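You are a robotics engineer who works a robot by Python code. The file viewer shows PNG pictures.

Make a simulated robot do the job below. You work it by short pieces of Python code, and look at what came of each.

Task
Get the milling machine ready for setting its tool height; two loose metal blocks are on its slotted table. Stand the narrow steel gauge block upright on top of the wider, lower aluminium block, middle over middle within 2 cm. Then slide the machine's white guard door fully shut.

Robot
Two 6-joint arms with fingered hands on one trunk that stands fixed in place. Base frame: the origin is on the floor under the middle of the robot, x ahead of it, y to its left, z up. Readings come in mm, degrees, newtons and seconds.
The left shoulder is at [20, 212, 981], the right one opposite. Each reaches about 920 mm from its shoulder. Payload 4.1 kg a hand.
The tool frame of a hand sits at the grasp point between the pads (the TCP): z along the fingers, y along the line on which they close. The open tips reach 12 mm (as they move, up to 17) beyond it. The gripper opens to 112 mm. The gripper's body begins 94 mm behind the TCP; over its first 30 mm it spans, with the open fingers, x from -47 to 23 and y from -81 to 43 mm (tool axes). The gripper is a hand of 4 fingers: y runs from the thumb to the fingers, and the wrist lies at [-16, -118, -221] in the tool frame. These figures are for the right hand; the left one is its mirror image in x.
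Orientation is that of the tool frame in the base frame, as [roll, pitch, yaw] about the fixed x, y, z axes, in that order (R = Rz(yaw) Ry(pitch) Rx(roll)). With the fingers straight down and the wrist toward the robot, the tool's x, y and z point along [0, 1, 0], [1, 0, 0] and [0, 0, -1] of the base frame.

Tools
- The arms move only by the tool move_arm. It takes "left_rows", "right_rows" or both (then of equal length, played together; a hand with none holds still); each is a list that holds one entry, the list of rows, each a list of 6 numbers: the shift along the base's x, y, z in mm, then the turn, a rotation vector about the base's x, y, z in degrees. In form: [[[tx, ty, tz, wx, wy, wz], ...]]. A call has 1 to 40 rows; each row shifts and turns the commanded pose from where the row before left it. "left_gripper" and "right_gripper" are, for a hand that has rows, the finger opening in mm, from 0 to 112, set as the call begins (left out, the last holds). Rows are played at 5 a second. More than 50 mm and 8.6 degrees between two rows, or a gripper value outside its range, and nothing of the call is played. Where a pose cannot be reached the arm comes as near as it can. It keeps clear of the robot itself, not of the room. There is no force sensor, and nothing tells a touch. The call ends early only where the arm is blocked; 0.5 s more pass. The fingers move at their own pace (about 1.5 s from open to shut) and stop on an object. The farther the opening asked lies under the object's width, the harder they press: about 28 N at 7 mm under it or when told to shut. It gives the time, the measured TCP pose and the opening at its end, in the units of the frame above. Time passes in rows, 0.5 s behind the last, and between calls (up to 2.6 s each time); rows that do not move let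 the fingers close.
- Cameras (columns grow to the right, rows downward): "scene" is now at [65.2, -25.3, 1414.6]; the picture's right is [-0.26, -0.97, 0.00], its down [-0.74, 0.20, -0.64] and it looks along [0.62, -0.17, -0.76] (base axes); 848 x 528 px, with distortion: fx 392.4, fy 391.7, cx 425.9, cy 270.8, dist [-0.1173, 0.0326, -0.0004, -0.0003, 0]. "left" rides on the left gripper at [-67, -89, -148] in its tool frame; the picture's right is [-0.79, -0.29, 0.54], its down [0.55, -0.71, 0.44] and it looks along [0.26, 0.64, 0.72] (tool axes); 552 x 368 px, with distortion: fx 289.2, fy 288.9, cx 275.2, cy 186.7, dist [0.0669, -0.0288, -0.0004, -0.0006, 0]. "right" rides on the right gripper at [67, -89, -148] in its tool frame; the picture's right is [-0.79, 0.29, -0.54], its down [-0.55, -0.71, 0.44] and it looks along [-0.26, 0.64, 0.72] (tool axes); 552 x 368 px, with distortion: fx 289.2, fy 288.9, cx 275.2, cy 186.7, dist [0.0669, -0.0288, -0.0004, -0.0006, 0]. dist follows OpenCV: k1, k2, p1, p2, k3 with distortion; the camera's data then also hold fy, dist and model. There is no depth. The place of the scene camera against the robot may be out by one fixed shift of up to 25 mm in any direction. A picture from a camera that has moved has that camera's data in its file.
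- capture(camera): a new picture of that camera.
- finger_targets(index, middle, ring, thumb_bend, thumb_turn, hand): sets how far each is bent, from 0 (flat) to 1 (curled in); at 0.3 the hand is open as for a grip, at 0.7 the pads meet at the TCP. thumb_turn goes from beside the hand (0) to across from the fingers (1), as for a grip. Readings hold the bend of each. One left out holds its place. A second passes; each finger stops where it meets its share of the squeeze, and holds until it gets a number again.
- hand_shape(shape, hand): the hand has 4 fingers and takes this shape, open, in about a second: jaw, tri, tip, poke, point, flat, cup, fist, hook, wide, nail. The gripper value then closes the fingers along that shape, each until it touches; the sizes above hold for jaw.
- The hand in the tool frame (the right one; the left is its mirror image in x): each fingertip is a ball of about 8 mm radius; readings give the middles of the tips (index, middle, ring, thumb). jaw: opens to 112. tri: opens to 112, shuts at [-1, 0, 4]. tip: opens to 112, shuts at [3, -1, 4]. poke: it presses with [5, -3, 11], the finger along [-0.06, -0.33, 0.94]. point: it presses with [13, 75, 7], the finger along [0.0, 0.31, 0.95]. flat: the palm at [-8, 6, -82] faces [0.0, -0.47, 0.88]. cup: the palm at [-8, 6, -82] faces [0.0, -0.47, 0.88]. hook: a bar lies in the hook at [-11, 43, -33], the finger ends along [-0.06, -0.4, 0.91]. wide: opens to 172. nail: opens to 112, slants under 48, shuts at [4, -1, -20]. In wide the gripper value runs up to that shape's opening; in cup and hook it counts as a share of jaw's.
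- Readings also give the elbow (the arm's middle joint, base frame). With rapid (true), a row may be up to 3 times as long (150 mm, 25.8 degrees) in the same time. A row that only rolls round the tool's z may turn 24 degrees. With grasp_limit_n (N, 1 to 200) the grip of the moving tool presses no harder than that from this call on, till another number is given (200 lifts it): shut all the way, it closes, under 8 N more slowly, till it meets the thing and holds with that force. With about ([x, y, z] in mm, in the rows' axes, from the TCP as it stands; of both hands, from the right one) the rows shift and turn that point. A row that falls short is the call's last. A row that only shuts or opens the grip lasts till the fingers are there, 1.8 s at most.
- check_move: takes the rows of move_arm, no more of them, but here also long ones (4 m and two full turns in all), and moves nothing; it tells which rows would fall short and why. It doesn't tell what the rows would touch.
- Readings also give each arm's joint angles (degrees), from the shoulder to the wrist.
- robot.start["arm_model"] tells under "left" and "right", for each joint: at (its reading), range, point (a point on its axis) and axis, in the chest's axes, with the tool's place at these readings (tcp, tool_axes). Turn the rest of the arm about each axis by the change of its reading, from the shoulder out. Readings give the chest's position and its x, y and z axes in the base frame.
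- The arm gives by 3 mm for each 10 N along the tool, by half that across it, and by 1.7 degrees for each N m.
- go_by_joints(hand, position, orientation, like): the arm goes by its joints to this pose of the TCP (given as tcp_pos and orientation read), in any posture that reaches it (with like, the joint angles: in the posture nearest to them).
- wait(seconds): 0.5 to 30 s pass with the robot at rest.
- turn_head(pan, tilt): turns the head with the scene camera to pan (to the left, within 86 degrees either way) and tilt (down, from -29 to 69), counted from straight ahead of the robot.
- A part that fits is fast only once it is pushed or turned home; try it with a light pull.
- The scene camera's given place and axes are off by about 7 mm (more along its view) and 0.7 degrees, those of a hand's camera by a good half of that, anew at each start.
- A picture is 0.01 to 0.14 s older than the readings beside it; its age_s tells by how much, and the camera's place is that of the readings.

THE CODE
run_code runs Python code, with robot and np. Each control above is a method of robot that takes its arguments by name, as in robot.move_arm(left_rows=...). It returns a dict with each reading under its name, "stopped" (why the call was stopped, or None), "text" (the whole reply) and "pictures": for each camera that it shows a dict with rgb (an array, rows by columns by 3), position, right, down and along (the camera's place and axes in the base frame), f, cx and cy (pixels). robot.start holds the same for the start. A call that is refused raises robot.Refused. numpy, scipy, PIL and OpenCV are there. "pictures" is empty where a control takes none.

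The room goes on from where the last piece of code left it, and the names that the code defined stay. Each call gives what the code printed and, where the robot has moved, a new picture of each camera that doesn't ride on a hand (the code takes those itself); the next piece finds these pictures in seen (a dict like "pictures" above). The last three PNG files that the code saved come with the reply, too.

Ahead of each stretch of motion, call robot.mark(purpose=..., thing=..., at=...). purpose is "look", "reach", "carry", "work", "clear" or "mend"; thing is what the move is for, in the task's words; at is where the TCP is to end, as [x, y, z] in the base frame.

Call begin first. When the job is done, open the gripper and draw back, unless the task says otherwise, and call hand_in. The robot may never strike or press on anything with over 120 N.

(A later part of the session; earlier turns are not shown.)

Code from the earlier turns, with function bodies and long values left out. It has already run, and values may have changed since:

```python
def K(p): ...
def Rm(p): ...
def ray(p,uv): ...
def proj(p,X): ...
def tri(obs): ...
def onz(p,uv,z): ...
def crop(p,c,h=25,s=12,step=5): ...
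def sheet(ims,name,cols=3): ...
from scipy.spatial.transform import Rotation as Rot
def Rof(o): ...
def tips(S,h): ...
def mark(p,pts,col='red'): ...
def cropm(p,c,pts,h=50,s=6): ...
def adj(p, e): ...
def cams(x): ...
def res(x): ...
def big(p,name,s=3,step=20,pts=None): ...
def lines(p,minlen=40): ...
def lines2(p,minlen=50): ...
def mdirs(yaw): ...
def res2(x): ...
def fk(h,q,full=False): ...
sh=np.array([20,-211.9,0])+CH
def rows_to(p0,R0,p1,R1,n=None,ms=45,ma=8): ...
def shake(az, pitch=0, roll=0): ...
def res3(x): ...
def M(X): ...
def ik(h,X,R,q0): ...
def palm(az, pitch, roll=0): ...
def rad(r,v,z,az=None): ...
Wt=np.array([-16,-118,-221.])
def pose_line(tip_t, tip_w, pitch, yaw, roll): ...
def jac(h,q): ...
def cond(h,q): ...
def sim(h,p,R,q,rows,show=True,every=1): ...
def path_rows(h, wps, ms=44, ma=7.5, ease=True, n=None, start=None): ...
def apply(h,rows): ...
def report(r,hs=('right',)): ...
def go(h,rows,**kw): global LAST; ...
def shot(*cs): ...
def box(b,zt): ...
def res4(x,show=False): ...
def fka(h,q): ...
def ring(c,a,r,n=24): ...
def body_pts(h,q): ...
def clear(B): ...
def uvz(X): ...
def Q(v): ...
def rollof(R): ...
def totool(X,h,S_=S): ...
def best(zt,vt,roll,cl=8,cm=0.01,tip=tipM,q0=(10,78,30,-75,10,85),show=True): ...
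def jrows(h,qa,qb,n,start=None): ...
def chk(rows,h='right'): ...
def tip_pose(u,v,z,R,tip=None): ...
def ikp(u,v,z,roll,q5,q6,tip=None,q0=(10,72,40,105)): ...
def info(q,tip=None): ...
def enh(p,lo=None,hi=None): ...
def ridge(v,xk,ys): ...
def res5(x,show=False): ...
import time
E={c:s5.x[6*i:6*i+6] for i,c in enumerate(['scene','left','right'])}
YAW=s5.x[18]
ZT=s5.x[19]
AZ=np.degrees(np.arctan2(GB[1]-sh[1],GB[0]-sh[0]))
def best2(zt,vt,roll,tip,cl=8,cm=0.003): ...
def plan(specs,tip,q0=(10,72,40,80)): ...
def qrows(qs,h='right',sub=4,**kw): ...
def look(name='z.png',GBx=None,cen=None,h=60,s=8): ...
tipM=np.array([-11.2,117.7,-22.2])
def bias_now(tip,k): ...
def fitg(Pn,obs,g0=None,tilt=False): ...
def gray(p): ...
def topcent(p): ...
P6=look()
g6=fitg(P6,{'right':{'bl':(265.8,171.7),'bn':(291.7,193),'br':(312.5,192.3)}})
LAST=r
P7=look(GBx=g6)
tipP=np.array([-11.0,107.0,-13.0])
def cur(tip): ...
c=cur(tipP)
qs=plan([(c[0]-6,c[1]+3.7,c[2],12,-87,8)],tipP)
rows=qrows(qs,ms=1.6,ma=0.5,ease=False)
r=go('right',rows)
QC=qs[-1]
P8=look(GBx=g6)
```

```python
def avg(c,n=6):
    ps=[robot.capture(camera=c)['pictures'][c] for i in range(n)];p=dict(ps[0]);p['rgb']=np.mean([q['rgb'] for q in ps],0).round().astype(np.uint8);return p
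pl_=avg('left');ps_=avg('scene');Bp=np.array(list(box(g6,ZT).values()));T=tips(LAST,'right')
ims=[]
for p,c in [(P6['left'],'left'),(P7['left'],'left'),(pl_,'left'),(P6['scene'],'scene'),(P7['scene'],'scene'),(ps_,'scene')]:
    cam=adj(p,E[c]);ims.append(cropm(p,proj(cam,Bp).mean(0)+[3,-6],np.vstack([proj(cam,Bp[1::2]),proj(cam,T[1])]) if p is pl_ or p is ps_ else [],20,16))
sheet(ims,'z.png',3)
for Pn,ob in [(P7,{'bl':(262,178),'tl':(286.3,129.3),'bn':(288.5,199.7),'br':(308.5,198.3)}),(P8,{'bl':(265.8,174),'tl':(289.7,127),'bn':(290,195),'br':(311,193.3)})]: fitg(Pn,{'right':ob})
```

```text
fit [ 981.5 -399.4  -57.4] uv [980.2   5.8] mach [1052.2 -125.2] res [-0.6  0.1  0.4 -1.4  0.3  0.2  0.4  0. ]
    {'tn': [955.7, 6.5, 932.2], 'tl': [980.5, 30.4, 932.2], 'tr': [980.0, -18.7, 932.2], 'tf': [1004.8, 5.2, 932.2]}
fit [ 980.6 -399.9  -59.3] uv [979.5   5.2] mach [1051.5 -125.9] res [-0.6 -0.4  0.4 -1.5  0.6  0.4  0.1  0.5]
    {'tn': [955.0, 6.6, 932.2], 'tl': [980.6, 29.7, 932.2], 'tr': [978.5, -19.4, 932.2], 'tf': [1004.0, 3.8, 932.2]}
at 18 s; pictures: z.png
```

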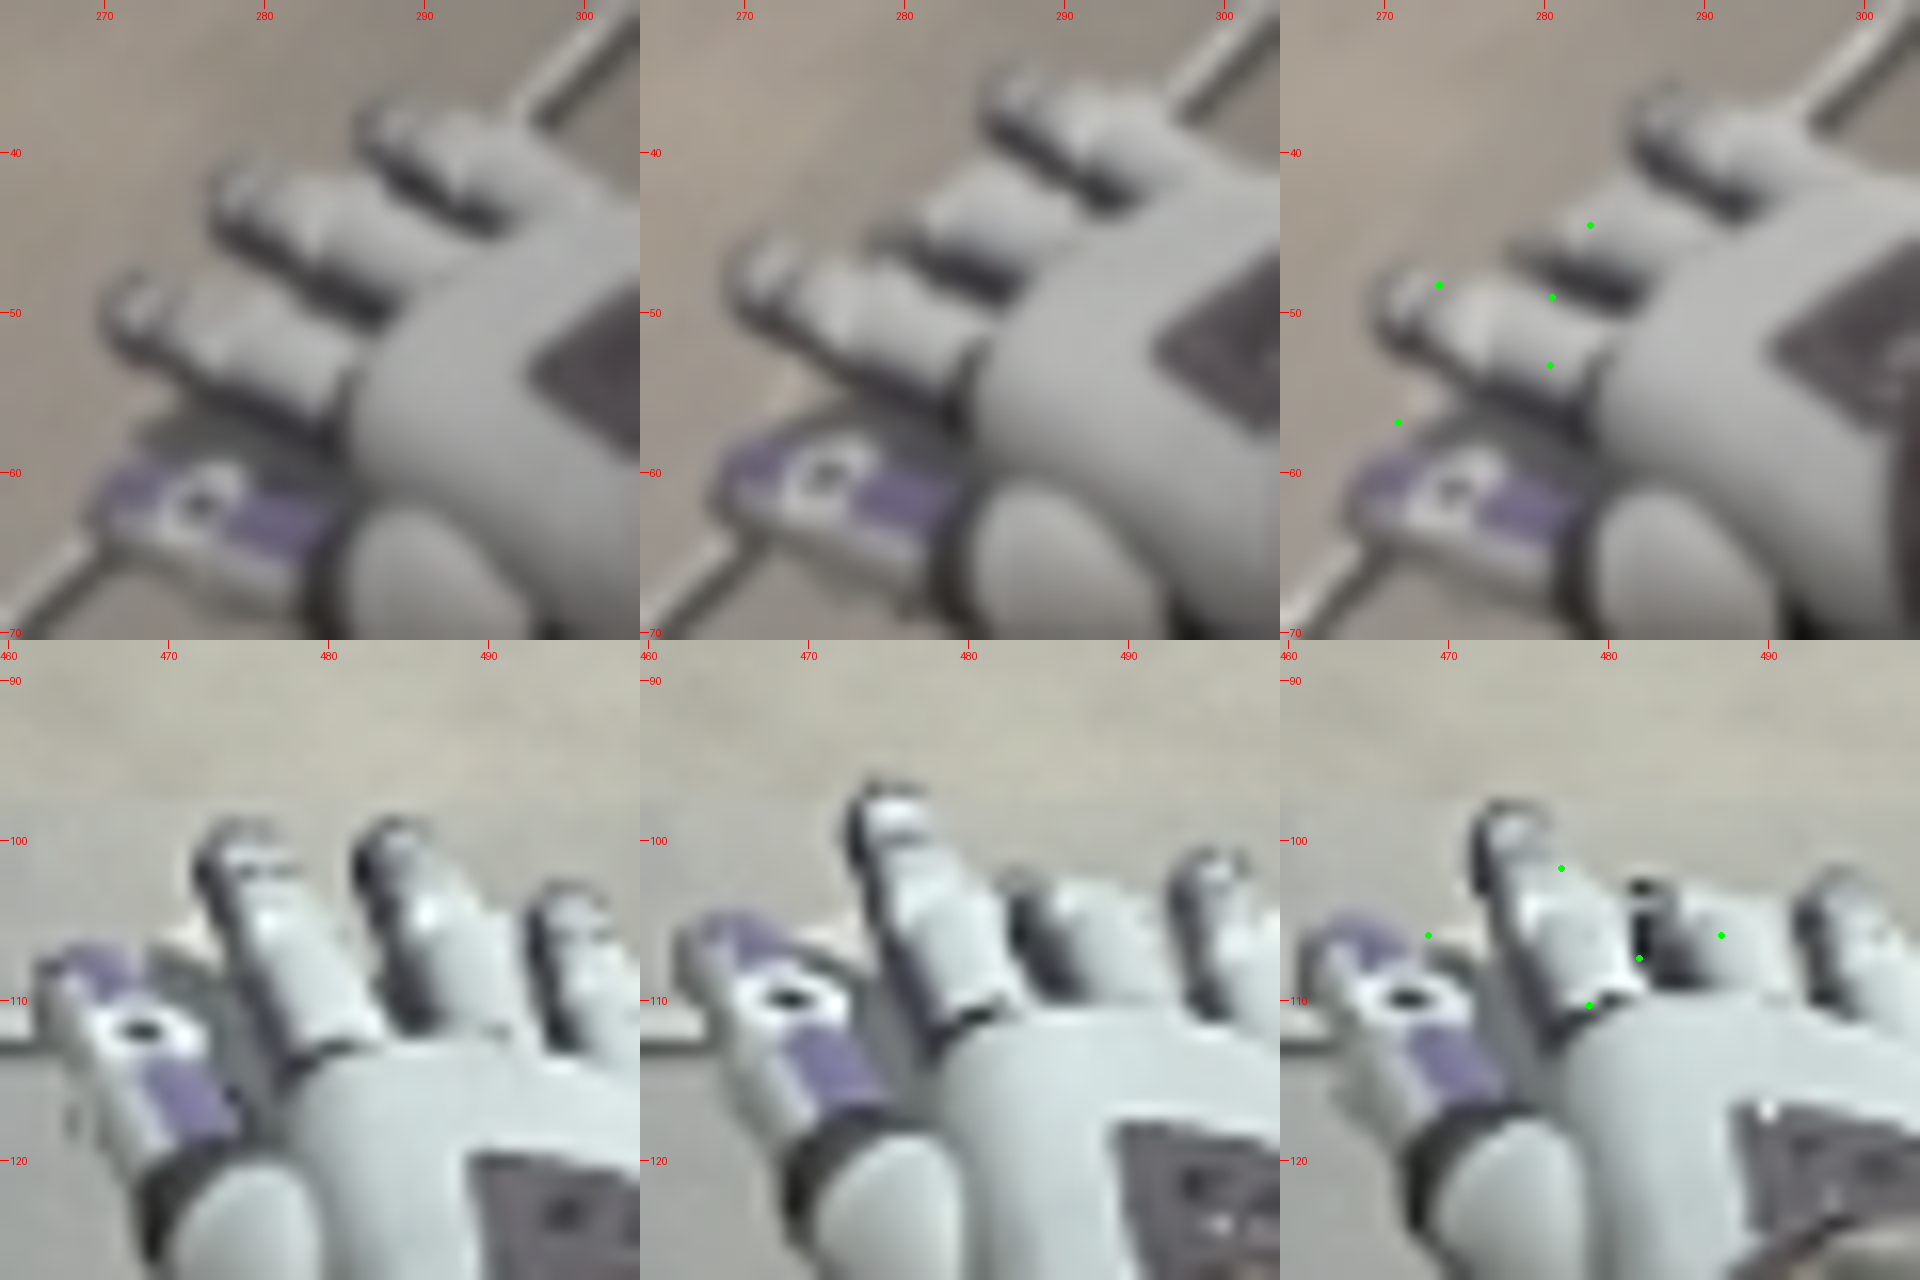

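```python
robot.mark(purpose='mend',thing='steel gauge block',at=[893,-362,860])
r=robot.finger_targets(middle=0.0,hand='right');LAST=r;report(r);print(uvz(tips(r,'right')).round(1))
BIAS=np.array([1.2,1.5,-0.5])
qs=plan([(973,-6,946,12,-88,7.5),(977,-6.5,943,12,-86,6.5),(976,-6.5,931,12,-80,7.8)],tipM)
rows=qrows(qs,ms=3.5,ma=1.2,ease=False);print(len(rows))
r=go('right',rows);QC=qs[-1]
print(uvz(tips(r,'right')).round(1),np.round(clear(body_pts('right',r['right_joint angles'])),1))
P9=look(GBx=g6)
```

```text
t 19.3 stopped None
right [886.9, -360.0, 874.2] [152.0, -11.3, 74.2] err [0.5 0.  1.2] [-0.3  0.  -0.1] gap 43.3 bend [0.0, 0.0, 0.0, 0.71, 0.0] q [10.6, 72.8, 0.0, 37.5, -96.3, 7.6, 90.5]
  tips tool [[16.9, 106.5, -28.5], [-11.1, 117.3, -22.6], [-39.2, 108.1, -27.4], [44.6, 62.2, -52.6]] 
  tips base [[965.0, -380.2, 951.2], [969.4, -409.9, 945.6], [951.9, -433.6, 940.0], [923.9, -340.4, 957.1]]
[[960.3  21.4 951.2]
 [970.5  -6.9 945.6]
 [958.  -33.6 940. ]
 [912.1  52.3 957.1]]
0.0 tip [971.8  -7.5 946.5] [ 10.   74.    0.   34.8 -88.    7.5  82.4] rpy [12.  11.1 -0.9] wrist [ 669.   -3. 1006.] clr [25.3 30.9] c 0.011
0.0 tip [975.8  -8.  943.5] [ 10.3  77.3   0.   29.5 -86.    6.5  79.9] rpy [12.   9.3 -0.7] wrist [671.  -5. 993.] clr [12.6 22.5] c 0.003
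0.0 tip [974.8  -8.  931.5] [  9.8  78.2   0.   28.8 -80.    7.8  74.3] rpy [12.  10.4 -1.1] wrist [671.  -3. 987.] clr [ 9.6 19.4] c -0.0
7
t 21.3 stopped None
right [892.0, -361.1, 859.0] [150.3, -11.5, 74.4] err [-0.2  0.7  0.7] [-0.2 -0.3 -0.1] gap 43.3 bend [0.0, 0.0, 0.0, 0.71, 0.0] q [11.3, 76.8, 0.0, 31.9, -96.9, 6.4, 90.8]
  tips tool [[16.9, 106.5, -28.5], [-11.0, 118.9, -24.1], [-39.2, 108.1, -27.4], [44.6, 62.2, -52.6]] 
  tips base [[967.8, -381.1, 938.3], [972.8, -411.4, 935.0], [954.9, -434.6, 927.0], [926.6, -341.2, 942.9]]
[[963.2  21.  938.3]
 [974.1  -7.6 935. ]
 [961.1 -33.9 927. ]
 [915.   52.  942.9]] [ 4.  16.5]
at 21 s; pictures: scene, z.png, r.png
```

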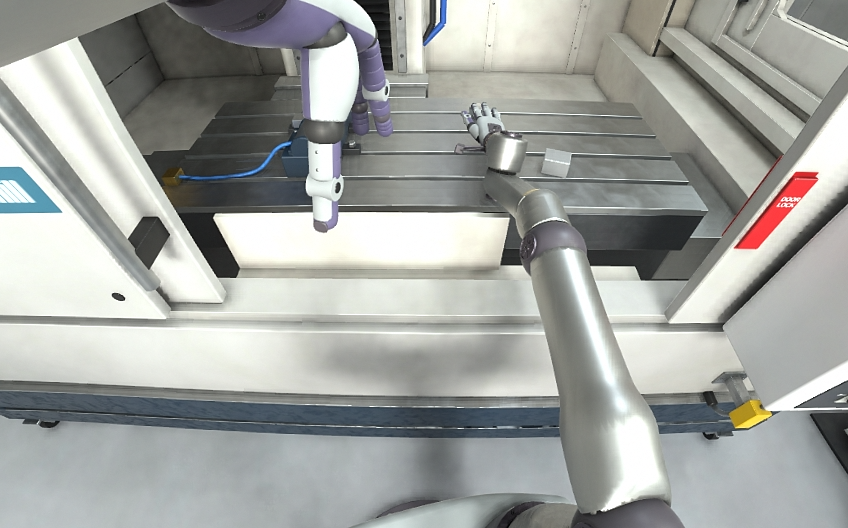

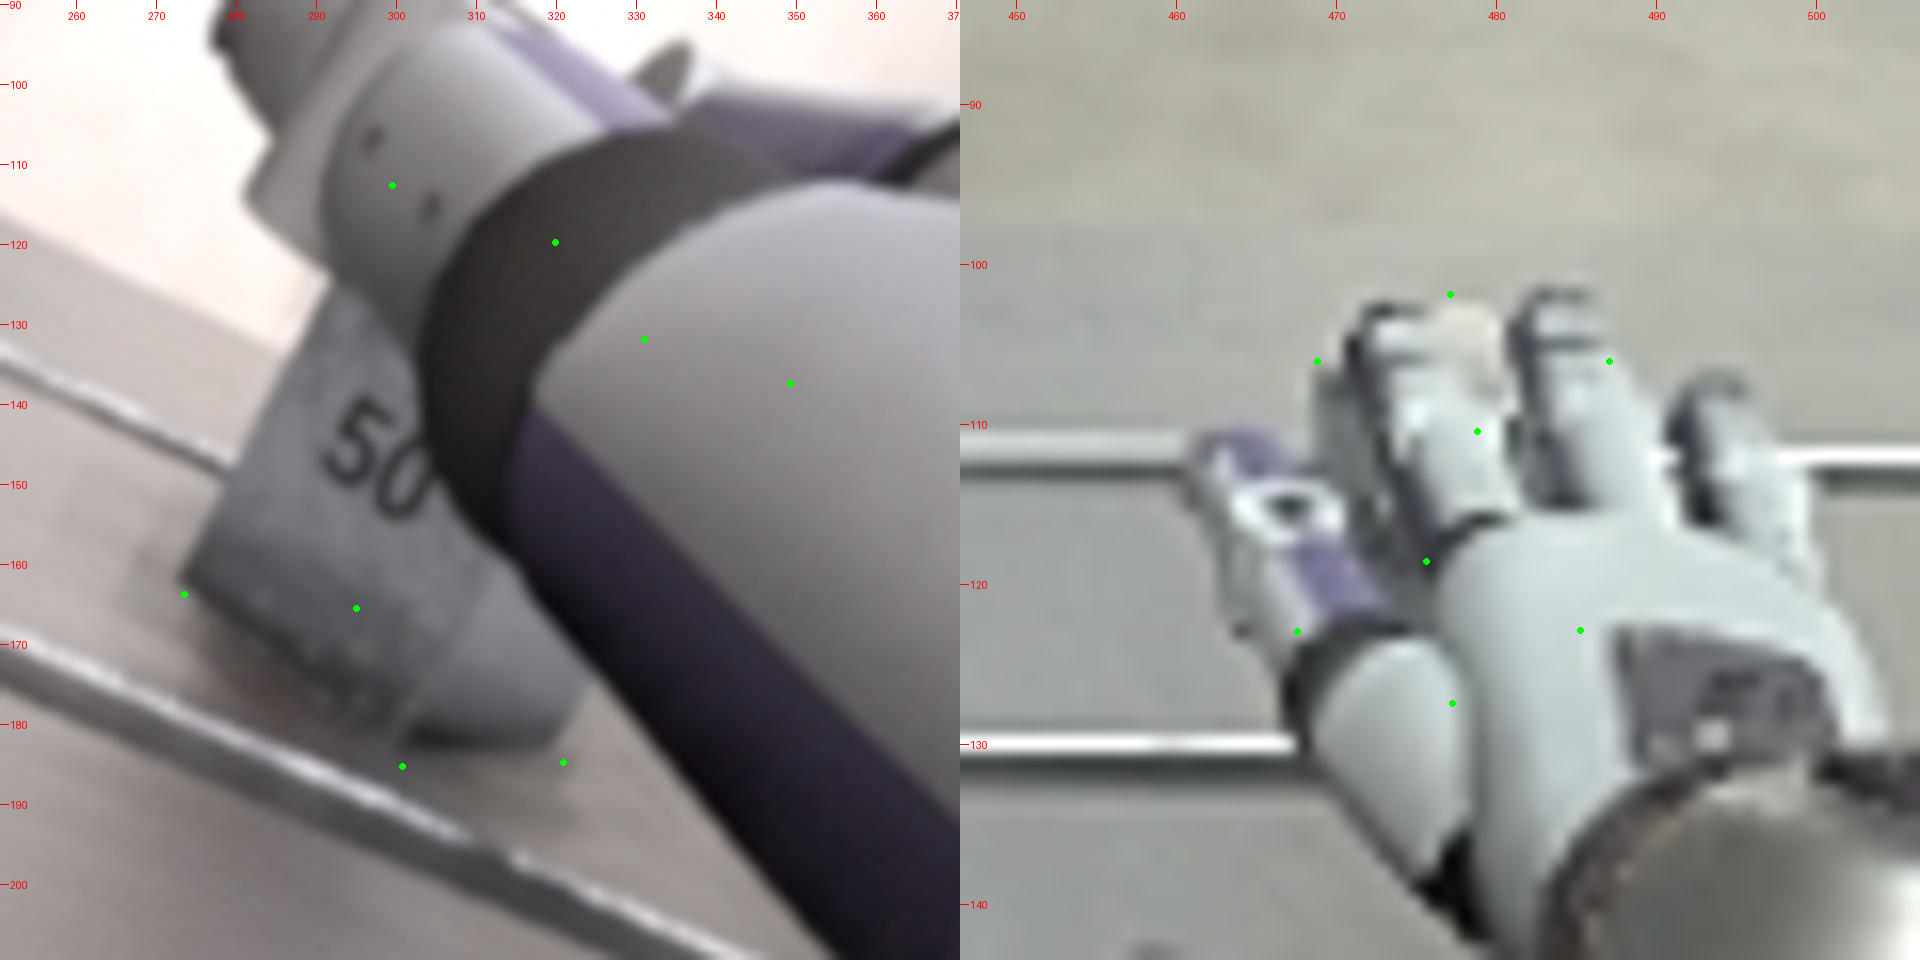

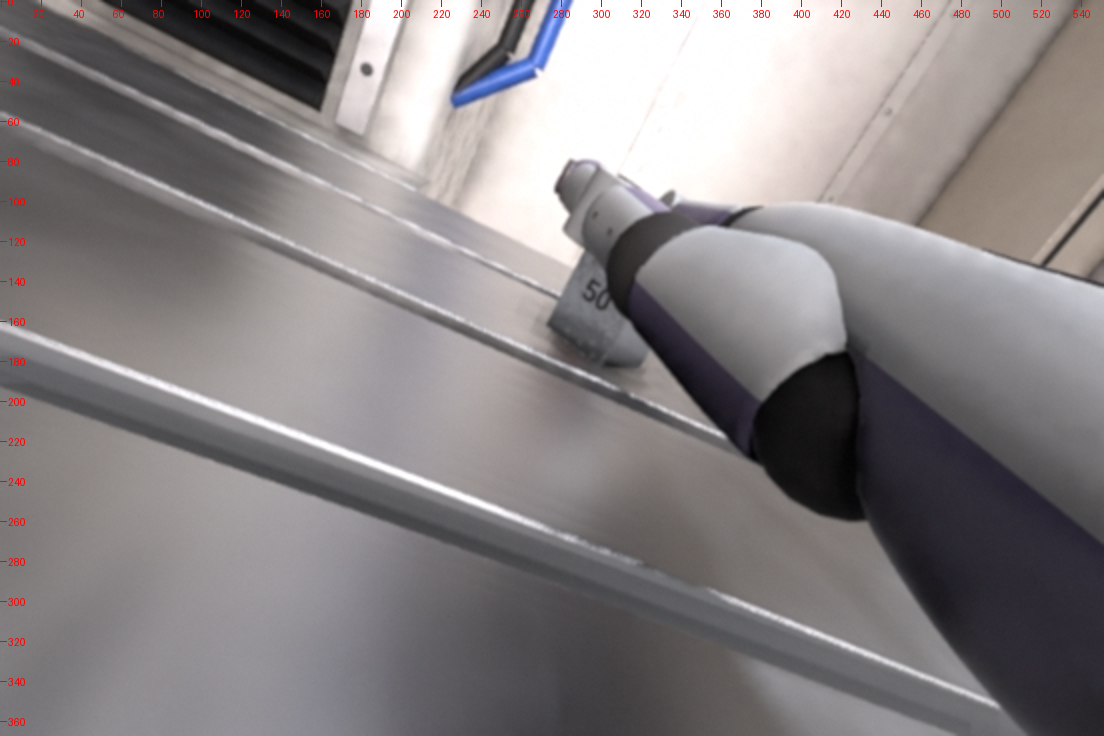

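```python
BIAS=np.zeros(3);c=cur(tipM);print(c)
qs=plan([(c[0]-2.5,c[1],c[2]-9,12,-78,10.5),(c[0]-2.5-8,c[1]+9,c[2]-9,12,-84,11.5)],tipM)
rows=qrows(qs,ms=3,ma=1.2,ease=False);print(len(rows))
robot.mark(purpose='work',thing='steel gauge block',at=[float(v) for v in fk('right',qs[-1])[0].round()])
r=go('right',rows);QC=qs[-1]
print(uvz(tips(r,'right')).round(1),np.round(clear(body_pts('right',r['right_joint angles'])),1))
P10=look(GBx=g6)
```

```text
[974.8  -8.  931.5]
0.0 tip [972.3  -8.  922.5] [  9.   77.9   0.   29.6 -78.   10.5  73.4] rpy [12.  12.2 -2.5] wrist [671.   5. 988.] clr [11.9 20.3] c 0.002
0.0 tip [964.3   1.  922.5] [  8.4  73.1   0.   38.4 -84.   11.5  80.2] rpy [12.  15.2 -2.4] wrist [ 667.   13. 1003.] clr [25.6 26.2] c 0.021
8
t 23.4 stopped None
right [882.6, -349.7, 865.0] [154.3, -11.2, 72.1] err [ 3.5 -2.   7.9] [-0.5 -1.1 -0.4] gap 43.3 bend [0.0, 0.0, 0.0, 0.71, 0.0] q [8.6, 73.0, 0.0, 38.1, -88.6, 11.4, 84.5]
  tips tool [[16.9, 106.5, -28.5], [-11.0, 118.9, -24.1], [-39.2, 108.1, -27.4], [44.6, 62.2, -52.6]] 
  tips base [[963.0, -372.9, 938.8], [966.9, -403.2, 934.7], [947.9, -425.8, 927.6], [923.2, -332.0, 946.6]]
[[956.9  28.1 938.8]
 [966.7  -0.8 934.7]
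 [952.5 -26.7 927.6]
 [909.9  60.4 946.6]] [26.9 27.9]
at 23 s; pictures: scene, z.png, r.png
```

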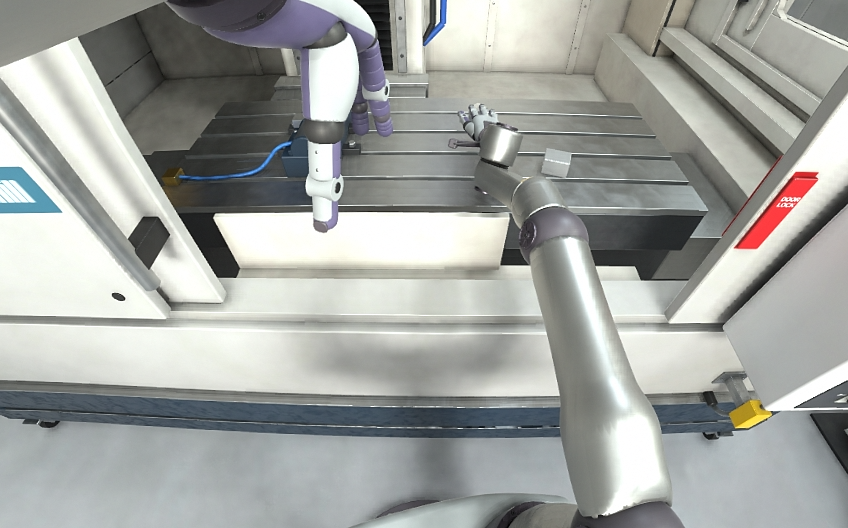

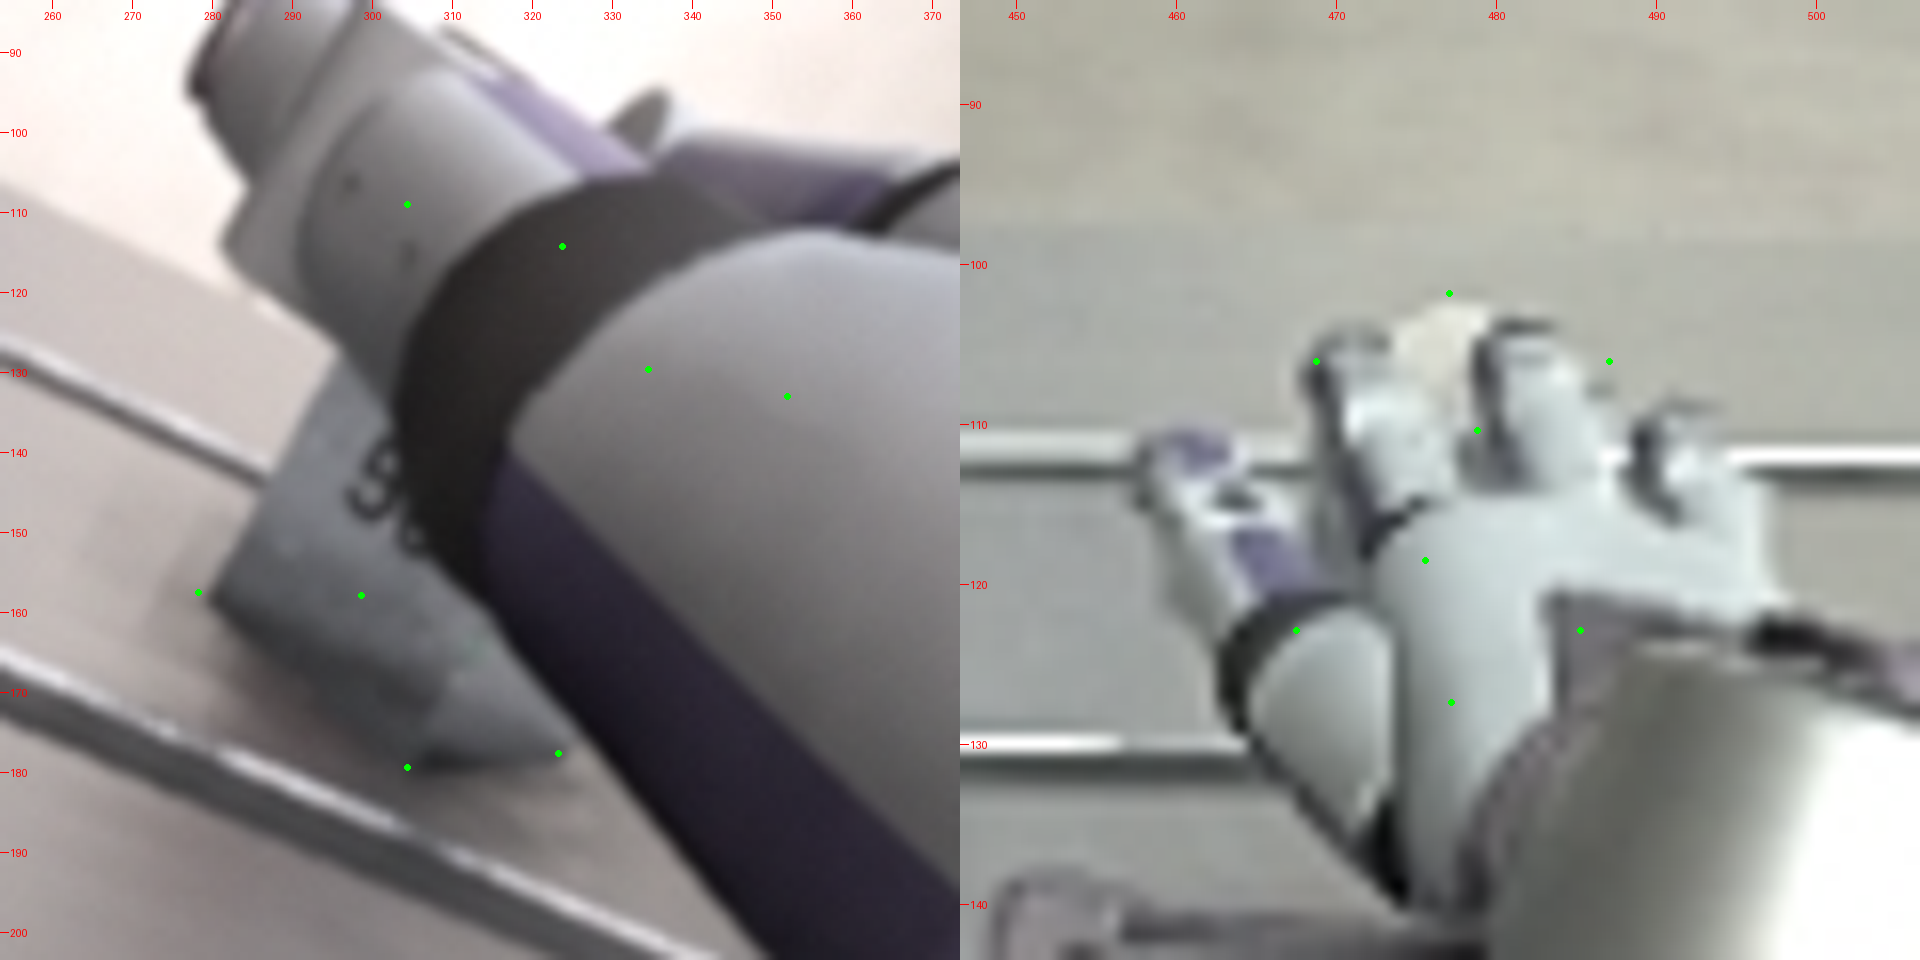

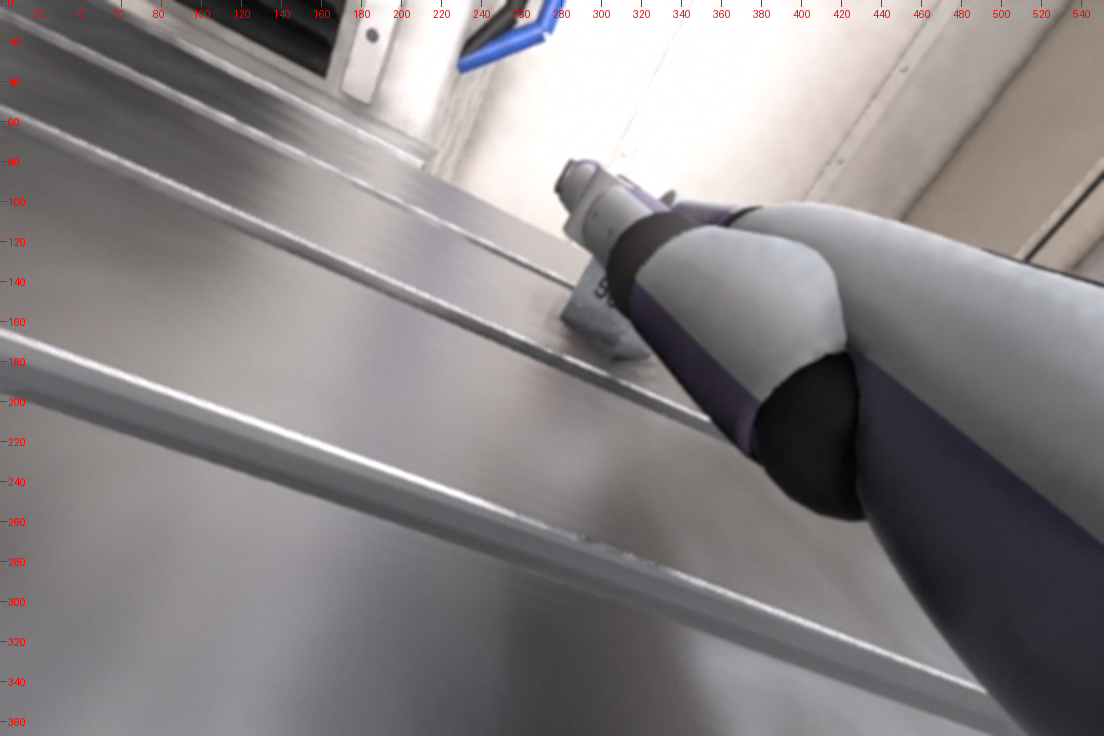

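```python
DL=np.radians(AZ-YAW);XM0=M(sh)[0]
def cross(a,b): return np.stack([a[...,1]*b[...,2]-a[...,2]*b[...,1],a[...,2]*b[...,0]-a[...,0]*b[...,2],a[...,0]*b[...,1]-a[...,1]*b[...,0]],-1)
def simulate(c0,yaw0,muf,mut,karm,traj,T,dt=4e-4,slot=True,rec=10):
    """all in (u,v,z over table), mm. traj(t)->(tips[F,3],dirs[F,3],omega[3]); batch over c0[B,2]..."""
    B=len(c0);hs=np.array([17.5,17.25,24.5]);m=0.47e-3;I=m*np.array([hs[1]**2+hs[2]**2,hs[0]**2+hs[2]**2,hs[0]**2+hs[1]**2])/3
    p=np.c_[c0,np.full(B,24.5-0.08)];R=Rot.from_euler('z',np.array(yaw0).reshape(-1,1),degrees=True).as_matrix();v=np.zeros((B,3));w=np.zeros((B,3));d=np.zeros((B,3))
    cor=np.array([[-1,-1,-1],[1,-1,-1],[1,1,-1],[-1,1,-1],[-1,-1,1],[1,-1,1],[1,1,1],[-1,1,1]])*hs
    tp,dr,om=traj(0);F=len(tp);NC=8+8+F;st=np.zeros((B,NC,3));mu=np.c_[np.tile(mut[:,None],(1,16)),np.tile(muf[:,None],(1,F))]
    kn=np.r_[np.full(16,15.),np.full(F,8.)];ex=np.array([np.cos(DL),-np.sin(DL),0]);ss=np.array([0,1,2,3,4.5,6,8,10,13,16,20,25,30,36.])
    Ka=np.c_[np.full(B,6.),karm,karm];out=[];n=int(T/dt);bi=np.arange(B)[:,None];fi=np.arange(F)[None]
    for it in range(n+1):
        tp2,dr,om=traj((it+1)*dt);tv=(tp2-tp)/dt
        Cw=p[:,None]+cor@R.transpose(0,2,1);xm=Cw@ex+XM0
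        P_=np.zeros((B,NC,3));N_=np.zeros((B,NC,3));D_=np.zeros((B,NC));VO=np.zeros((B,NC,3))
        P_[:,:8]=Cw;N_[:,:16,2]=1;D_[:,:8]=-Cw[...,2]
        if slot:
            D_[:,:8]=np.where((xm>999)&(xm<1014.2),-1,D_[:,:8]);wall=(xm<=999)&(999-xm<-Cw[...,2]-0.4)
            D_[:,:8]=np.where(wall,999-xm,D_[:,:8]);N_[:,:8][wall]=ex
            a=Cw[:,:4];b=Cw[:,[1,2,3,0]];xa=xm[:,:4];xb=xm[:,[1,2,3,0]]
            for k,xe in enumerate((1014.2,999)):
                s=(xe-xa)/(xb-xa+1e-9);pt=a+s[...,None]*(b-a);P_[:,8+4*k:12+4*k]=pt;D_[:,8+4*k:12+4*k]=np.where((s>0)&(s<1),-pt[...,2],-1)
        else: D_[:,8:16]=-1
        ce=tp[None,:,None]-dr[None,:,None]*ss[None,None,:,None]+d[:,None,None]
        lo=np.einsum('bfsi,bij->bfsj',ce-p[:,None,None],R);cl=np.clip(lo,-hs,hs);df=cl-lo;ds=np.sqrt((df**2).sum(-1))+1e-9;k=ds.argmin(2)
        cl=cl[bi,fi,k];df=df[bi,fi,k];ds=ds[bi,fi,k]
        P_[:,16:]=p[:,None]+cl@R.transpose(0,2,1);N_[:,16:]=(df/ds[...,None])@R.transpose(0,2,1);D_[:,16:]=7.5-ds
        VO[:,16:]=tv[None]+cross(np.broadcast_to(om,(B,F,3)),P_[:,16:]-tp[None]-d[:,None])+(dd[:,None] if it else 0)
        r=P_-p[:,None];vr=v[:,None]+cross(np.broadcast_to(w[:,None],r.shape),r)-VO;vn=(vr*N_).sum(-1)
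        fn=np.where(D_>0,np.maximum(kn*D_-0.03*vn,0),0);vt=vr-vn[...,None]*N_
        st=st-(st*N_).sum(-1)[...,None]*N_-vt*dt*kn[None,:,None];ft=st-0.02*vt;mg=np.sqrt((ft**2).sum(-1))+1e-9;sc=np.minimum(1,mu*fn/mg);ft=ft*sc[...,None];st=np.where((sc<1)[...,None],ft,st)
        f=fn[...,None]*N_+ft;Ft=f.sum(1);Ft[:,2]-=m*9810;Mo=cross(r,f).sum(1)
        v+=Ft/m*dt;w+=np.einsum('bij,bj->bi',R,np.einsum('bij,bi->bj',R,Mo)/I)*dt;w*=0.999;p+=v*dt
        R=Rot.from_rotvec(w*dt).as_matrix()@R
        dd=(-f[:,16:].sum(1)-Ka*d)/(Ka*0.06);d+=dd*dt;tp=tp2
        if it%(n//rec)==0: out.append(np.c_[p[:,:2],np.degrees(np.arctan2(R[:,1,0],R[:,0,0])),np.degrees(np.arccos(np.clip(R[:,2,2],-1,1))),fn[:,16:]])
    return np.array(out)
def keytraj(keys):
    # keys: (t, tips[F,3], dirs[F,3], R hand)
    ts=np.array([k[0] for k in keys]);TP=np.array([k[1] for k in keys],float);DR=np.array([k[2] for k in keys],float)
    OM=[Rot.from_matrix(keys[i+1][3]@keys[i][3].T).as_rotvec()/(ts[i+1]-ts[i]) for i in range(len(keys)-1)]
    def f(t):
        if t>=ts[-1]: return TP[-1],DR[-1],np.zeros(3)
        i=np.searchsorted(ts,t,'right')-1;s=(t-ts[i])/(ts[i+1]-ts[i]);return TP[i]+(TP[i+1]-TP[i])*s,DR[i]+(DR[i+1]-DR[i])*s,OM[i]
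    return f
I3=np.eye(3);dr=np.array([[.95,-.05,-.3]])
# replay of the side push, for several frictions
mus=np.array([.15,.25,.35,.5,.7,1.0,.35,1.0]);mt=np.array([.15,.25,.35,.5,.7,1.0,.8,.35])
t0=time.time()
o=simulate(np.tile([977.5,0.7],(8,1)),np.full(8,-53.9-AZ),mus,mt,np.full(8,2.),keytraj([(0,[[954,-15,21.5]],dr,I3),(0.6,[[954.3,-2.7,21.5]],dr,I3)]),0.8)
print(time.time()-t0);print(np.c_[mus,mt,(o[-1]-o[0])].round(2))
# replay of the hard top drag
o=simulate(np.tile([979.8,4.3],(8,1)),np.full(8,-59.3-AZ),mus,mt,np.array([2.]*8),keytraj([(0,[[974.5,-7.6,57]],dr,I3),(0.3,[[972.3,-7.6,44.5]],dr,I3),(1.0,[[965,2,44.5]],dr,I3)]),1.2)
print(np.c_[mus,mt,(o[-1]-o[0])].round(2))
```

```text
1.1812362670898438
[[  0.15   0.15   2.3    4.21  -8.14   0.03   0.45]
 [  0.25   0.25   1.23   4.78 -10.1    0.06   0.83]
 [  0.35   0.35   1.03   4.74 -10.22   0.09   1.23]
 [  0.5    0.5    0.84   4.59 -10.12   0.13   1.89]
 [  0.7    0.7    0.53   4.46 -10.17   0.19   2.82]
 [  1.     1.     0.37   4.27  -9.76   0.24   3.47]
 [  0.35   0.8    0.49   4.35  -9.98   0.24   3.25]
 [  1.     0.35   0.96   4.78 -10.38   0.09   1.23]]
[[  0.15   0.15  -0.61   0.12  -0.01   1.3   18.17]
 [  0.25   0.25  -0.86   0.24  -0.09   1.74  18.1 ]
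 [  0.35   0.35  -1.15   0.35  -0.27   2.24  18.03]
 [  0.5    0.5   -3.38   2.46  -0.67   8.71  20.14]
 [  0.7    0.7   -4.09   3.05  -0.9   10.7   20.89]
 [  1.     1.    -4.09   3.05  -0.9   10.7   20.89]
 [  0.35   0.8   -1.11   0.31  -0.4    2.22  18.03]
 [  1.     0.35  -5.95   3.42 -11.16   1.46  18.45]]
at 23 s; pictures: none, as the robot has not moved
```

```python
rng=np.random.default_rng(0);B=1200
du=rng.normal(0,2.5,B);dv=rng.normal(0,1.5,B);muf=rng.uniform(0.05,0.6,B);mut=np.where(rng.random(B)<0.6,muf,rng.uniform(0.15,1.0,B))
t0=time.time()
o=simulate(np.c_[977.5+du,0.7+dv],np.full(B,-53.9-AZ),muf,mut,np.full(B,2.),keytraj([(0,[[954,-21,21.5]],dr,I3),(0.9,[[954.3,-2.7,21.5]],dr,I3)]),1.0,slot=False)
print(time.time()-t0);D=o[-1]-o[0]
wt=np.exp(-0.5*(((D[:,0]-2.4)/0.9)**2+((D[:,1]-4.0)/0.6)**2+((D[:,2]+6)/1.3)**2));wt/=wt.sum()
def ws(x): m=(wt*x).sum();return round(m,2),round(np.sqrt((wt*(x-m)**2).sum()),2)
print('ess',1/(wt**2).sum(),'du',ws(du),'dv',ws(dv),'muf',ws(muf),'mut',ws(mut))
print(np.histogram(muf,np.arange(0.05,0.61,0.05),weights=wt)[0].round(2))
print(np.c_[du,dv,muf,mut,D[:,:3]][np.argsort(-wt)[:12]].round(2))
```

```text
42.614025592803955
ess 123.0129195882649 du (np.float64(0.32), np.float64(1.46)) dv (np.float64(0.69), np.float64(1.32)) muf (np.float64(0.15), np.float64(0.1)) mut (np.float64(0.18), np.float64(0.14))
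[0.31 0.31 0.21 0.05 0.03 0.02 0.01 0.01 0.02 0.01 0.01]
[[-0.95  1.82  0.09  0.09  2.66  3.68 -6.52]
 [-0.64  1.38  0.11  0.11  2.55  3.76 -6.84]
 [-0.81  1.47  0.13  0.13  2.41  3.9  -7.07]
 [-0.73  1.48  0.07  0.07  2.84  3.64 -6.56]
 [-0.3   1.42  0.1   0.1   2.46  3.53 -6.55]
 [-0.36  0.54  0.05  0.22  2.55  3.88 -7.13]
 [-0.68  1.88  0.16  0.16  2.02  3.76 -6.93]
 [-0.78  1.83  0.07  0.07  2.79  3.51 -6.28]
 [-2.26  2.88  0.06  0.06  3.21  3.81 -5.95]
 [-1.27  3.07  0.15  0.15  1.97  3.5  -6.14]
 [ 0.5   0.49  0.13  0.13  2.16  3.64 -7.13]
 [-0.19  1.47  0.16  0.16  1.89  3.71 -7.06]]
at 23 s; pictures: none, as the robot has not moved
```

```python
A_=np.array([0,0.757,0.653]);PS=np.array([0,-0.653,0.757])
F0={'i':np.array([17.1,108.5,-28.8]),'m':np.array([-11.0,118.6,-23.7]),'r':np.array([-39.2,108.1,-27.4])}
def ftip(f,b):
    p=0 if b<=0 else 190*b+3*min(1,b/0.02);k={'i':0.0045,'m':0.0070,'r':0.005}[f];dx={'i':-16,'m':0,'r':18}[f]*b
    ang=np.radians(-2+{'i':100,'m':125,'r':110}[f]*b)
    return F0[f]+p*PS-k*p*p*A_+[dx,0,0],np.cos(ang)*A_+np.sin(ang)*PS
def handR(roll,pitch,yaw):
    a=tipM-Wt;a=a/np.linalg.norm(a);l=np.array([1,0,0.]);l=l-a*(a@l);l/=np.linalg.norm(l);u=np.cross(a,l)
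    return Rot.from_euler('ZYX',[yaw,pitch,roll],degrees=True).as_matrix()@np.c_[a,l,u].T
def key(t,anchor,pos,rpy,bends,ab=None):
    R=handR(*rpy);T=[ftip(f,b) for f,b in zip('imr',bends)];ta=ftip(anchor,bends['imr'.index(anchor)] if ab is None else ab)[0]
    return (t,[np.array(pos)+R@(x-ta) for x,_ in T],[R@d_ for _,d_ in T],R)
def scen(B,seed=0,su=1.8,sv=1.0):
    rng=np.random.default_rng(seed);muf=rng.uniform(0.08,0.33,B);mut=np.where(np.arange(B)<0.75*B,muf,rng.uniform(0.3,0.9,B))
    return rng.normal(0,su,B),rng.normal(0,sv,B),muf,mut,rng.uniform(1,3.5,B)
def trial(keys,T,c=(979.8,4.3),yaw=-59.3-AZ,B=40,verbose=True,rec=4):
    du,dv,muf,mut,ka=scen(B)
    o=simulate(np.c_[c[0]+du,c[1]+dv],np.full(B,yaw),muf,mut,ka,keytraj(keys),T,rec=rec)
    D=o-o[0];g=int(0.75*B)
    for k in range(1,len(o)):
        print(' t%d same-mu'%k,np.percentile(D[k,:g,:4],[10,50,90],axis=0).T.round(1).tolist(),'F',np.median(o[k,:g,4:],0).round(1),'| hi-mut',np.median(D[k,g:,:4],0).round(1),np.max(D[k,g:,3]).round(1))
    return o
TOP=56.5
print('CCW index pin');
for bi_,roll,pin,bm in [(0.12,62,(963.5,5.0),0.10),(0.12,62,(963.5,6.5),0.14),(0.1,55,(962.5,5.5),0.12)]:
    ks=[key(0,'i',[*pin,TOP+1],(roll,9,-2),(bi_,0,0)),key(0.3,'i',[*pin,TOP-7],(roll,9,-2),(bi_,0,0)),key(0.4,'i',[*pin,TOP-7],(roll,9,-2),(bi_,0,0)),key(1.1,'i',[*pin,TOP-7],(roll,9,-2),(bi_,bm,0))]
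    print(bi_,roll,pin,bm,np.round(ks[0][1],1).tolist(),np.round(ks[-1][1][1],1));trial(ks,1.2)
```

```text
CCW index pin
0.12 62 (963.5, 5.0) 0.1 [[963.5, 5.0, 57.5], [974.3, -32.8, 45.5], [959.1, -42.0, 20.9]] [969.8 -13.3  27.9]
 t1 same-mu [[-0.2, -0.2, -0.1], [-0.0, 0.0, 0.0], [-0.0, -0.0, -0.0], [0.3, 0.5, 0.7]] F [14.9  0.   0. ] | hi-mut [-0.2  0.  -0.   0.5] 0.6
 t2 same-mu [[-0.2, -0.2, -0.1], [-0.0, 0.0, 0.0], [-0.0, -0.0, 0.0], [0.3, 0.5, 0.6]] F [12.7  0.   0. ] | hi-mut [-0.2  0.  -0.   0.4] 0.6
 t3 same-mu [[-0.1, 0.0, 0.2], [0.2, 1.7, 2.9], [0.6, 4.5, 7.8], [0.3, 0.5, 0.6]] F [12.4  3.3  0. ] | hi-mut [0.1 0.2 0.4 0.5] 0.7
 t4 same-mu [[-0.2, -0.1, 0.2], [3.1, 4.6, 6.0], [7.7, 11.5, 14.7], [0.3, 0.6, 0.7]] F [12.4  3.6  0. ] | hi-mut [1.  1.1 2.7 0.5] 0.9
0.12 62 (963.5, 6.5) 0.14 [[963.5, 6.5, 57.5], [974.3, -31.3, 45.5], [959.1, -40.5, 20.9]] [966.7  -4.9  24.9]
 t1 same-mu [[-0.2, -0.2, -0.1], [0.0, 0.0, 0.0], [-0.0, -0.0, -0.0], [0.4, 0.5, 0.7]] F [14.9  0.   0. ] | hi-mut [-0.2  0.  -0.   0.5] 0.6
 t2 same-mu [[-0.2, -0.1, 0.1], [0.0, 0.0, 0.8], [-0.0, 0.1, 2.6], [0.3, 0.5, 0.6]] F [12.6  1.   0. ] | hi-mut [-0.1  0.   0.   0.5] 0.7
 t3 same-mu [[0.1, 0.3, 0.7], [2.7, 4.3, 5.6], [6.7, 10.9, 14.1], [0.3, 0.5, 0.7]] F [12.2  4.5  0. ] | hi-mut [0.9 1.  2.4 0.6] 1.3
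 t4 same-mu [[-0.7, -0.0, 1.0], [8.6, 10.3, 11.6], [18.8, 23.0, 27.1], [0.4, 0.7, 0.9]] F [12.1  4.7  0. ] | hi-mut [2.8 3.4 6.5 0.7] 1.5
0.1 55 (962.5, 5.5) 0.12 [[962.5, 5.5, 57.5], [972.9, -30.3, 47.8], [957.8, -42.7, 24.6]] [966.5  -9.   26. ]
 t1 same-mu [[-0.3, -0.2, -0.1], [-0.0, 0.0, 0.0], [-0.0, -0.0, -0.0], [0.4, 0.6, 0.7]] F [14.9  0.   0. ] | hi-mut [-0.2  0.  -0.   0.5] 0.7
 t2 same-mu [[-0.2, -0.2, -0.0], [-0.0, 0.0, 0.2], [-0.0, -0.0, 0.6], [0.3, 0.5, 0.6]] F [12.5  0.   0. ] | hi-mut [-0.2  0.  -0.   0.5] 0.6
 t3 same-mu [[-0.0, 0.1, 0.4], [0.5, 2.2, 3.6], [1.3, 5.7, 9.3], [0.3, 0.6, 0.7]] F [12.2  3.9  0. ] | hi-mut [0.2 0.3 0.4 0.5] 0.7
 t4 same-mu [[-0.3, -0.0, 0.6], [4.1, 6.0, 7.3], [9.9, 14.2, 18.5], [0.4, 0.6, 0.8]] F [12.1  4.3  0. ] | hi-mut [1.  1.3 2.1 0.5] 1.1
at 23 s; pictures: none, as the robot has not moved
```

```python
def reach(b,h): L=np.linalg.norm(ftip('m',b)[0]-Wt);return 671.3+np.sqrt(L*L-(987-ZT-h)**2)
print([round(reach(b,52),1) for b in (0,.05,.08,.12,.15)])
y0=-59.3-AZ
def rp(b,h):
    t=ftip('m',b)[0]-Wt;L=np.linalg.norm(t);return np.degrees(np.arcsin((987-ZT-h)/L))-np.degrees(np.arctan2(t@PS,t@A_))
for phi in (25,33):
  for b,h,inw in [(0.05,40,0.15),(0.05,53,0.3),(0.1,53,0.3),(0.1,53,0.5),(0.1,54.5,0.45)]:
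    R0_=reach(b,h);rpy=(0,rp(b,h),0)
    ks=[key(0,'m',[R0_,48,h],rpy,(0,b,0)),key(0.15,'m',[R0_,44,h],rpy,(0,b,0)),key(1.0,'m',[R0_-inw*30,14,h],rpy,(0,b,0))]
    ks=[(k[0],k[1][1:2],k[2][1:2],k[3]) for k in ks]
    print('phi',phi,'b',b,'h',h,'inw',inw);trial(ks,1.1,c=(979.8,15),yaw=y0+phi,B=24,rec=2)
```

```text
[np.float64(974.9), np.float64(973.8), np.float64(972.8), np.float64(970.9), np.float64(969.0)]
phi 25 b 0.05 h 40 inw 0.15
 t1 same-mu [[0.2, 0.9, 2.2], [-13.0, -11.9, -10.8], [11.7, 13.4, 17.2], [0.0, 0.1, 0.2]] F [0.9] | hi-mut [-7.5 -8.5 22.4  4.6] 18.8
 t2 same-mu [[0.8, 1.1, 4.1], [-25.2, -23.9, -23.1], [28.1, 30.7, 33.4], [0.0, 0.1, 0.1]] F [0.6] | hi-mut [ -8.1 -33.2  22.6  55.8] 113.4
phi 25 b 0.05 h 53 inw 0.3
 t1 same-mu [[-1.6, -1.1, -0.8], [-11.0, -9.6, -8.3], [11.0, 13.6, 14.7], [0.0, 0.1, 0.2]] F [1.5] | hi-mut [-2.2 -2.5  3.9  0.3] 8.3
 t2 same-mu [[-2.1, -1.2, -0.8], [-24.0, -22.5, -21.6], [25.7, 29.6, 31.7], [0.0, 0.1, 0.1]] F [1.1] | hi-mut [-2.6 -4.2  3.7  0.3] 90.0
phi 25 b 0.1 h 53 inw 0.3
 t1 same-mu [[-2.1, -1.5, 0.6], [-11.2, -9.9, -8.5], [11.9, 13.5, 15.4], [0.0, 0.1, 0.2]] F [1.3] | hi-mut [-1.8 -1.4  2.6  0.3] 15.5
 t2 same-mu [[-2.5, -1.5, 1.0], [-23.6, -22.1, -21.3], [27.5, 30.4, 32.0], [0.0, 0.1, 0.1]] F [0.9] | hi-mut [-2.4 -1.5  2.6  0.3] 58.9
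phi 25 b 0.1 h 53 inw 0.5
 t1 same-mu [[-2.3, -2.0, -1.3], [-11.0, -9.9, -8.6], [13.2, 15.3, 16.9], [0.0, 0.1, 0.2]] F [1.2] | hi-mut [-2.2 -1.8  2.9  0.3] 15.9
 t2 same-mu [[-4.5, -4.0, -3.7], [-21.8, -20.4, -19.7], [32.7, 35.2, 37.1], [0.0, 0.1, 0.1]] F [0.9] | hi-mut [-2.8 -1.8  2.9  0.2] 64.8
phi 25 b 0.1 h 54.5 inw 0.45
 t1 same-mu [[-2.0, -1.7, 0.1], [-9.5, -8.1, -0.7], [0.5, 11.8, 13.7], [0.0, 0.1, 0.2]] F [1.7] | hi-mut [-0.  -0.   0.   0.1] 0.1
 t2 same-mu [[-3.5, -3.1, 0.1], [-21.0, -19.4, -0.7], [0.5, 30.4, 32.8], [0.0, 0.1, 0.1]] F [1.4] | hi-mut [-0.  -0.1  0.   0.1] 0.2
phi 33 b 0.05 h 40 inw 0.15
 t1 same-mu [[-0.2, -0.0, 0.2], [-10.9, -9.5, -8.6], [12.8, 14.5, 16.0], [0.0, 0.1, 0.2]] F [1.] | hi-mut [-5.  -7.8 16.9  5.7] 17.1
 t2 same-mu [[1.1, 1.3, 1.6], [-24.2, -22.5, -21.6], [27.5, 30.0, 31.8], [0.0, 0.1, 0.1]] F [0.6] | hi-mut [ -4.7 -35.9  16.8  64. ] 90.0
phi 33 b 0.05 h 53 inw 0.3
 t1 same-mu [[-1.2, -0.8, -0.7], [-10.1, -8.5, -7.5], [8.6, 10.9, 12.4], [0.0, 0.1, 0.2]] F [1.4] | hi-mut [-2.1 -4.2  3.   0.3] 14.0
 t2 same-mu [[-1.5, -0.9, -0.8], [-23.2, -21.5, -20.5], [24.1, 27.2, 29.7], [0.0, 0.1, 0.1]] F [1.] | hi-mut [ -3.1 -10.9   2.9   0.3] 55.8
phi 33 b 0.1 h 53 inw 0.3
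 t1 same-mu [[-1.3, -0.9, -0.9], [-10.0, -8.5, -7.5], [9.6, 11.9, 13.3], [0.0, 0.1, 0.2]] F [1.3] | hi-mut [-2.4 -3.7  6.4  0.3] 16.3
 t2 same-mu [[-1.4, -1.0, -0.9], [-22.5, -20.8, -19.8], [25.9, 28.9, 31.0], [0.0, 0.1, 0.1]] F [1.] | hi-mut [ -3.9 -10.3   6.6   0.3] 62.5
phi 33 b 0.1 h 53 inw 0.5
 t1 same-mu [[-2.1, -1.9, -1.6], [-9.6, -8.3, -7.5], [11.8, 13.7, 15.4], [0.0, 0.1, 0.2]] F [1.2] | hi-mut [-2.9 -5.3  7.5  0.4] 16.7
 t2 same-mu [[-4.7, -4.4, -3.1], [-20.4, -18.9, -18.0], [32.0, 34.1, 36.0], [0.0, 0.1, 0.1]] F [0.9] | hi-mut [ -5.  -10.1   7.4   0.3] 52.9
phi 33 b 0.1 h 54.5 inw 0.45
 t1 same-mu [[-1.7, -1.4, -1.0], [-8.2, -7.0, -5.9], [8.7, 11.0, 12.5], [0.0, 0.1, 0.2]] F [1.7] | hi-mut [-0.  -0.   0.   0.1] 0.2
 t2 same-mu [[-3.5, -3.3, -2.5], [-19.6, -17.8, -16.0], [25.3, 30.2, 32.0], [0.0, 0.1, 0.1]] F [1.5] | hi-mut [-0.  -0.   0.   0.1] 0.1
at 23 s; pictures: none, as the robot has not moved
```

```python
def scen(B,seed=0,su=1.5,sv=1.0):
    rng=np.random.default_rng(seed);muf=rng.uniform(0.14,0.36,B);mut=np.where(np.arange(B)<0.75*B,muf,rng.uniform(0.4,0.9,B))
    return rng.normal(0,su,B),rng.normal(0,sv,B),muf,mut,rng.uniform(0.8,2,B)
for br,r0,r1,p0_,p1_,dz in [(0.12,20,45,(975,-1),(974,5),10),(0.12,22,22,(975,-3),(974,20),10),(0.10,25,45,(976,-3),(973,12),12),(0.08,25,50,(976,-3),(970,14),12),(0.05,25,55,(976,-3),(968,14),12)]:
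    ks=[key(0,'m',[*p0_,TOP+1],(r0,10,-2),(0,0,br)),key(0.3,'m',[*p0_,TOP-dz],(r0,10,-2),(0,0,br))]
    for s in (.25,.5,.75,1): ks.append(key(0.3+s,'m',[*(np.array(p0_)*(1-s)+np.array(p1_)*s),TOP-dz],(r0+(r1-r0)*s,10+2*s,-2),(0,0,br)))
    print(br,r0,r1,p0_,p1_,'ring',np.round(ks[0][1][2],1),np.round(ks[-1][1][2]+[0,0,dz],1));trial(ks,1.4,B=32,rec=2)
```

```text
0.12 20 45 (975, -1) (974, 5) ring [953.9 -14.4  23.8] [951.8   8.5  21.1]
 t1 same-mu [[-0.2, -0.1, -0.1], [0.1, 0.2, 0.3], [-0.0, -0.0, -0.0], [0.2, 0.4, 0.5]] F [ 0. 12.  0.] | hi-mut [-0.1  0.2 -0.   0.4] 0.7
 t2 same-mu [[0.0, 0.3, 1.0], [2.0, 3.3, 4.5], [-11.3, -7.7, -4.3], [0.3, 0.4, 0.5]] F [ 0.  12.2  4. ] | hi-mut [ 0.3  2.  -4.6  0.4] 0.7
0.12 22 22 (975, -3) (974, 20) ring [953.9 -15.1  23.4] [951.7   8.   23.1]
 t1 same-mu [[-0.1, -0.1, -0.1], [0.1, 0.2, 0.4], [-0.0, -0.0, -0.0], [0.3, 0.5, 0.7]] F [ 0. 12.  0.] | hi-mut [-0.1  0.3 -0.   0.5] 0.9
 t2 same-mu [[-1.0, -0.8, -0.4], [2.8, 5.0, 6.9], [-6.3, -5.4, -3.7], [0.5, 1.1, 1.9]] F [ 0.  12.   1.8] | hi-mut [-0.9  2.3 -4.2  1.7] 4.2
0.1 25 45 (976, -3) (973, 12) ring [956.3 -15.1  25.8] [952.2  12.5  23.3]
 t1 same-mu [[-0.2, -0.2, -0.1], [0.1, 0.2, 0.4], [-0.1, -0.0, -0.0], [0.3, 0.5, 0.7]] F [ 0.  14.4  0. ] | hi-mut [-0.1  0.2 -0.   0.5] 0.9
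 t2 same-mu [[-1.2, -1.1, -0.3], [5.5, 7.5, 9.1], [-14.6, -11.6, -9.3], [0.4, 0.6, 0.7]] F [ 0.  14.6  3.7] | hi-mut [-0.3  4.3 -8.6  0.8] 1.0
0.08 25 50 (976, -3) (970, 14) ring [957.6 -17.1  28.9] [950.4  14.6  25.3]
 t1 same-mu [[-0.3, -0.2, -0.1], [0.1, 0.2, 0.4], [-0.1, -0.0, -0.0], [0.4, 0.6, 0.8]] F [ 0.  14.4  0. ] | hi-mut [-0.2  0.2 -0.   0.6] 1.0
 t2 same-mu [[-2.9, -2.3, -0.9], [5.6, 7.9, 9.6], [-15.1, -13.6, -11.5], [0.4, 0.7, 0.8]] F [ 0.  14.5  3.8] | hi-mut [-1.   4.4 -9.9  0.8] 1.2
0.05 25 55 (976, -3) (968, 14) ring [959.2 -20.1  33.6] [949.9  12.5  28. ]
 t1 same-mu [[-0.4, -0.2, -0.2], [0.1, 0.2, 0.4], [-0.1, -0.0, -0.0], [0.4, 0.6, 0.9]] F [ 0.  14.4  0. ] | hi-mut [-0.2  0.2 -0.   0.6] 1.1
 t2 same-mu [[-3.6, -2.7, -0.7], [3.8, 6.2, 7.9], [-14.1, -11.9, -9.6], [0.5, 0.8, 1.0]] F [ 0.  14.3  4.3] | hi-mut [-1.7  2.9 -8.6  0.9] 3.7
at 23 s; pictures: none, as the robot has not moved
```

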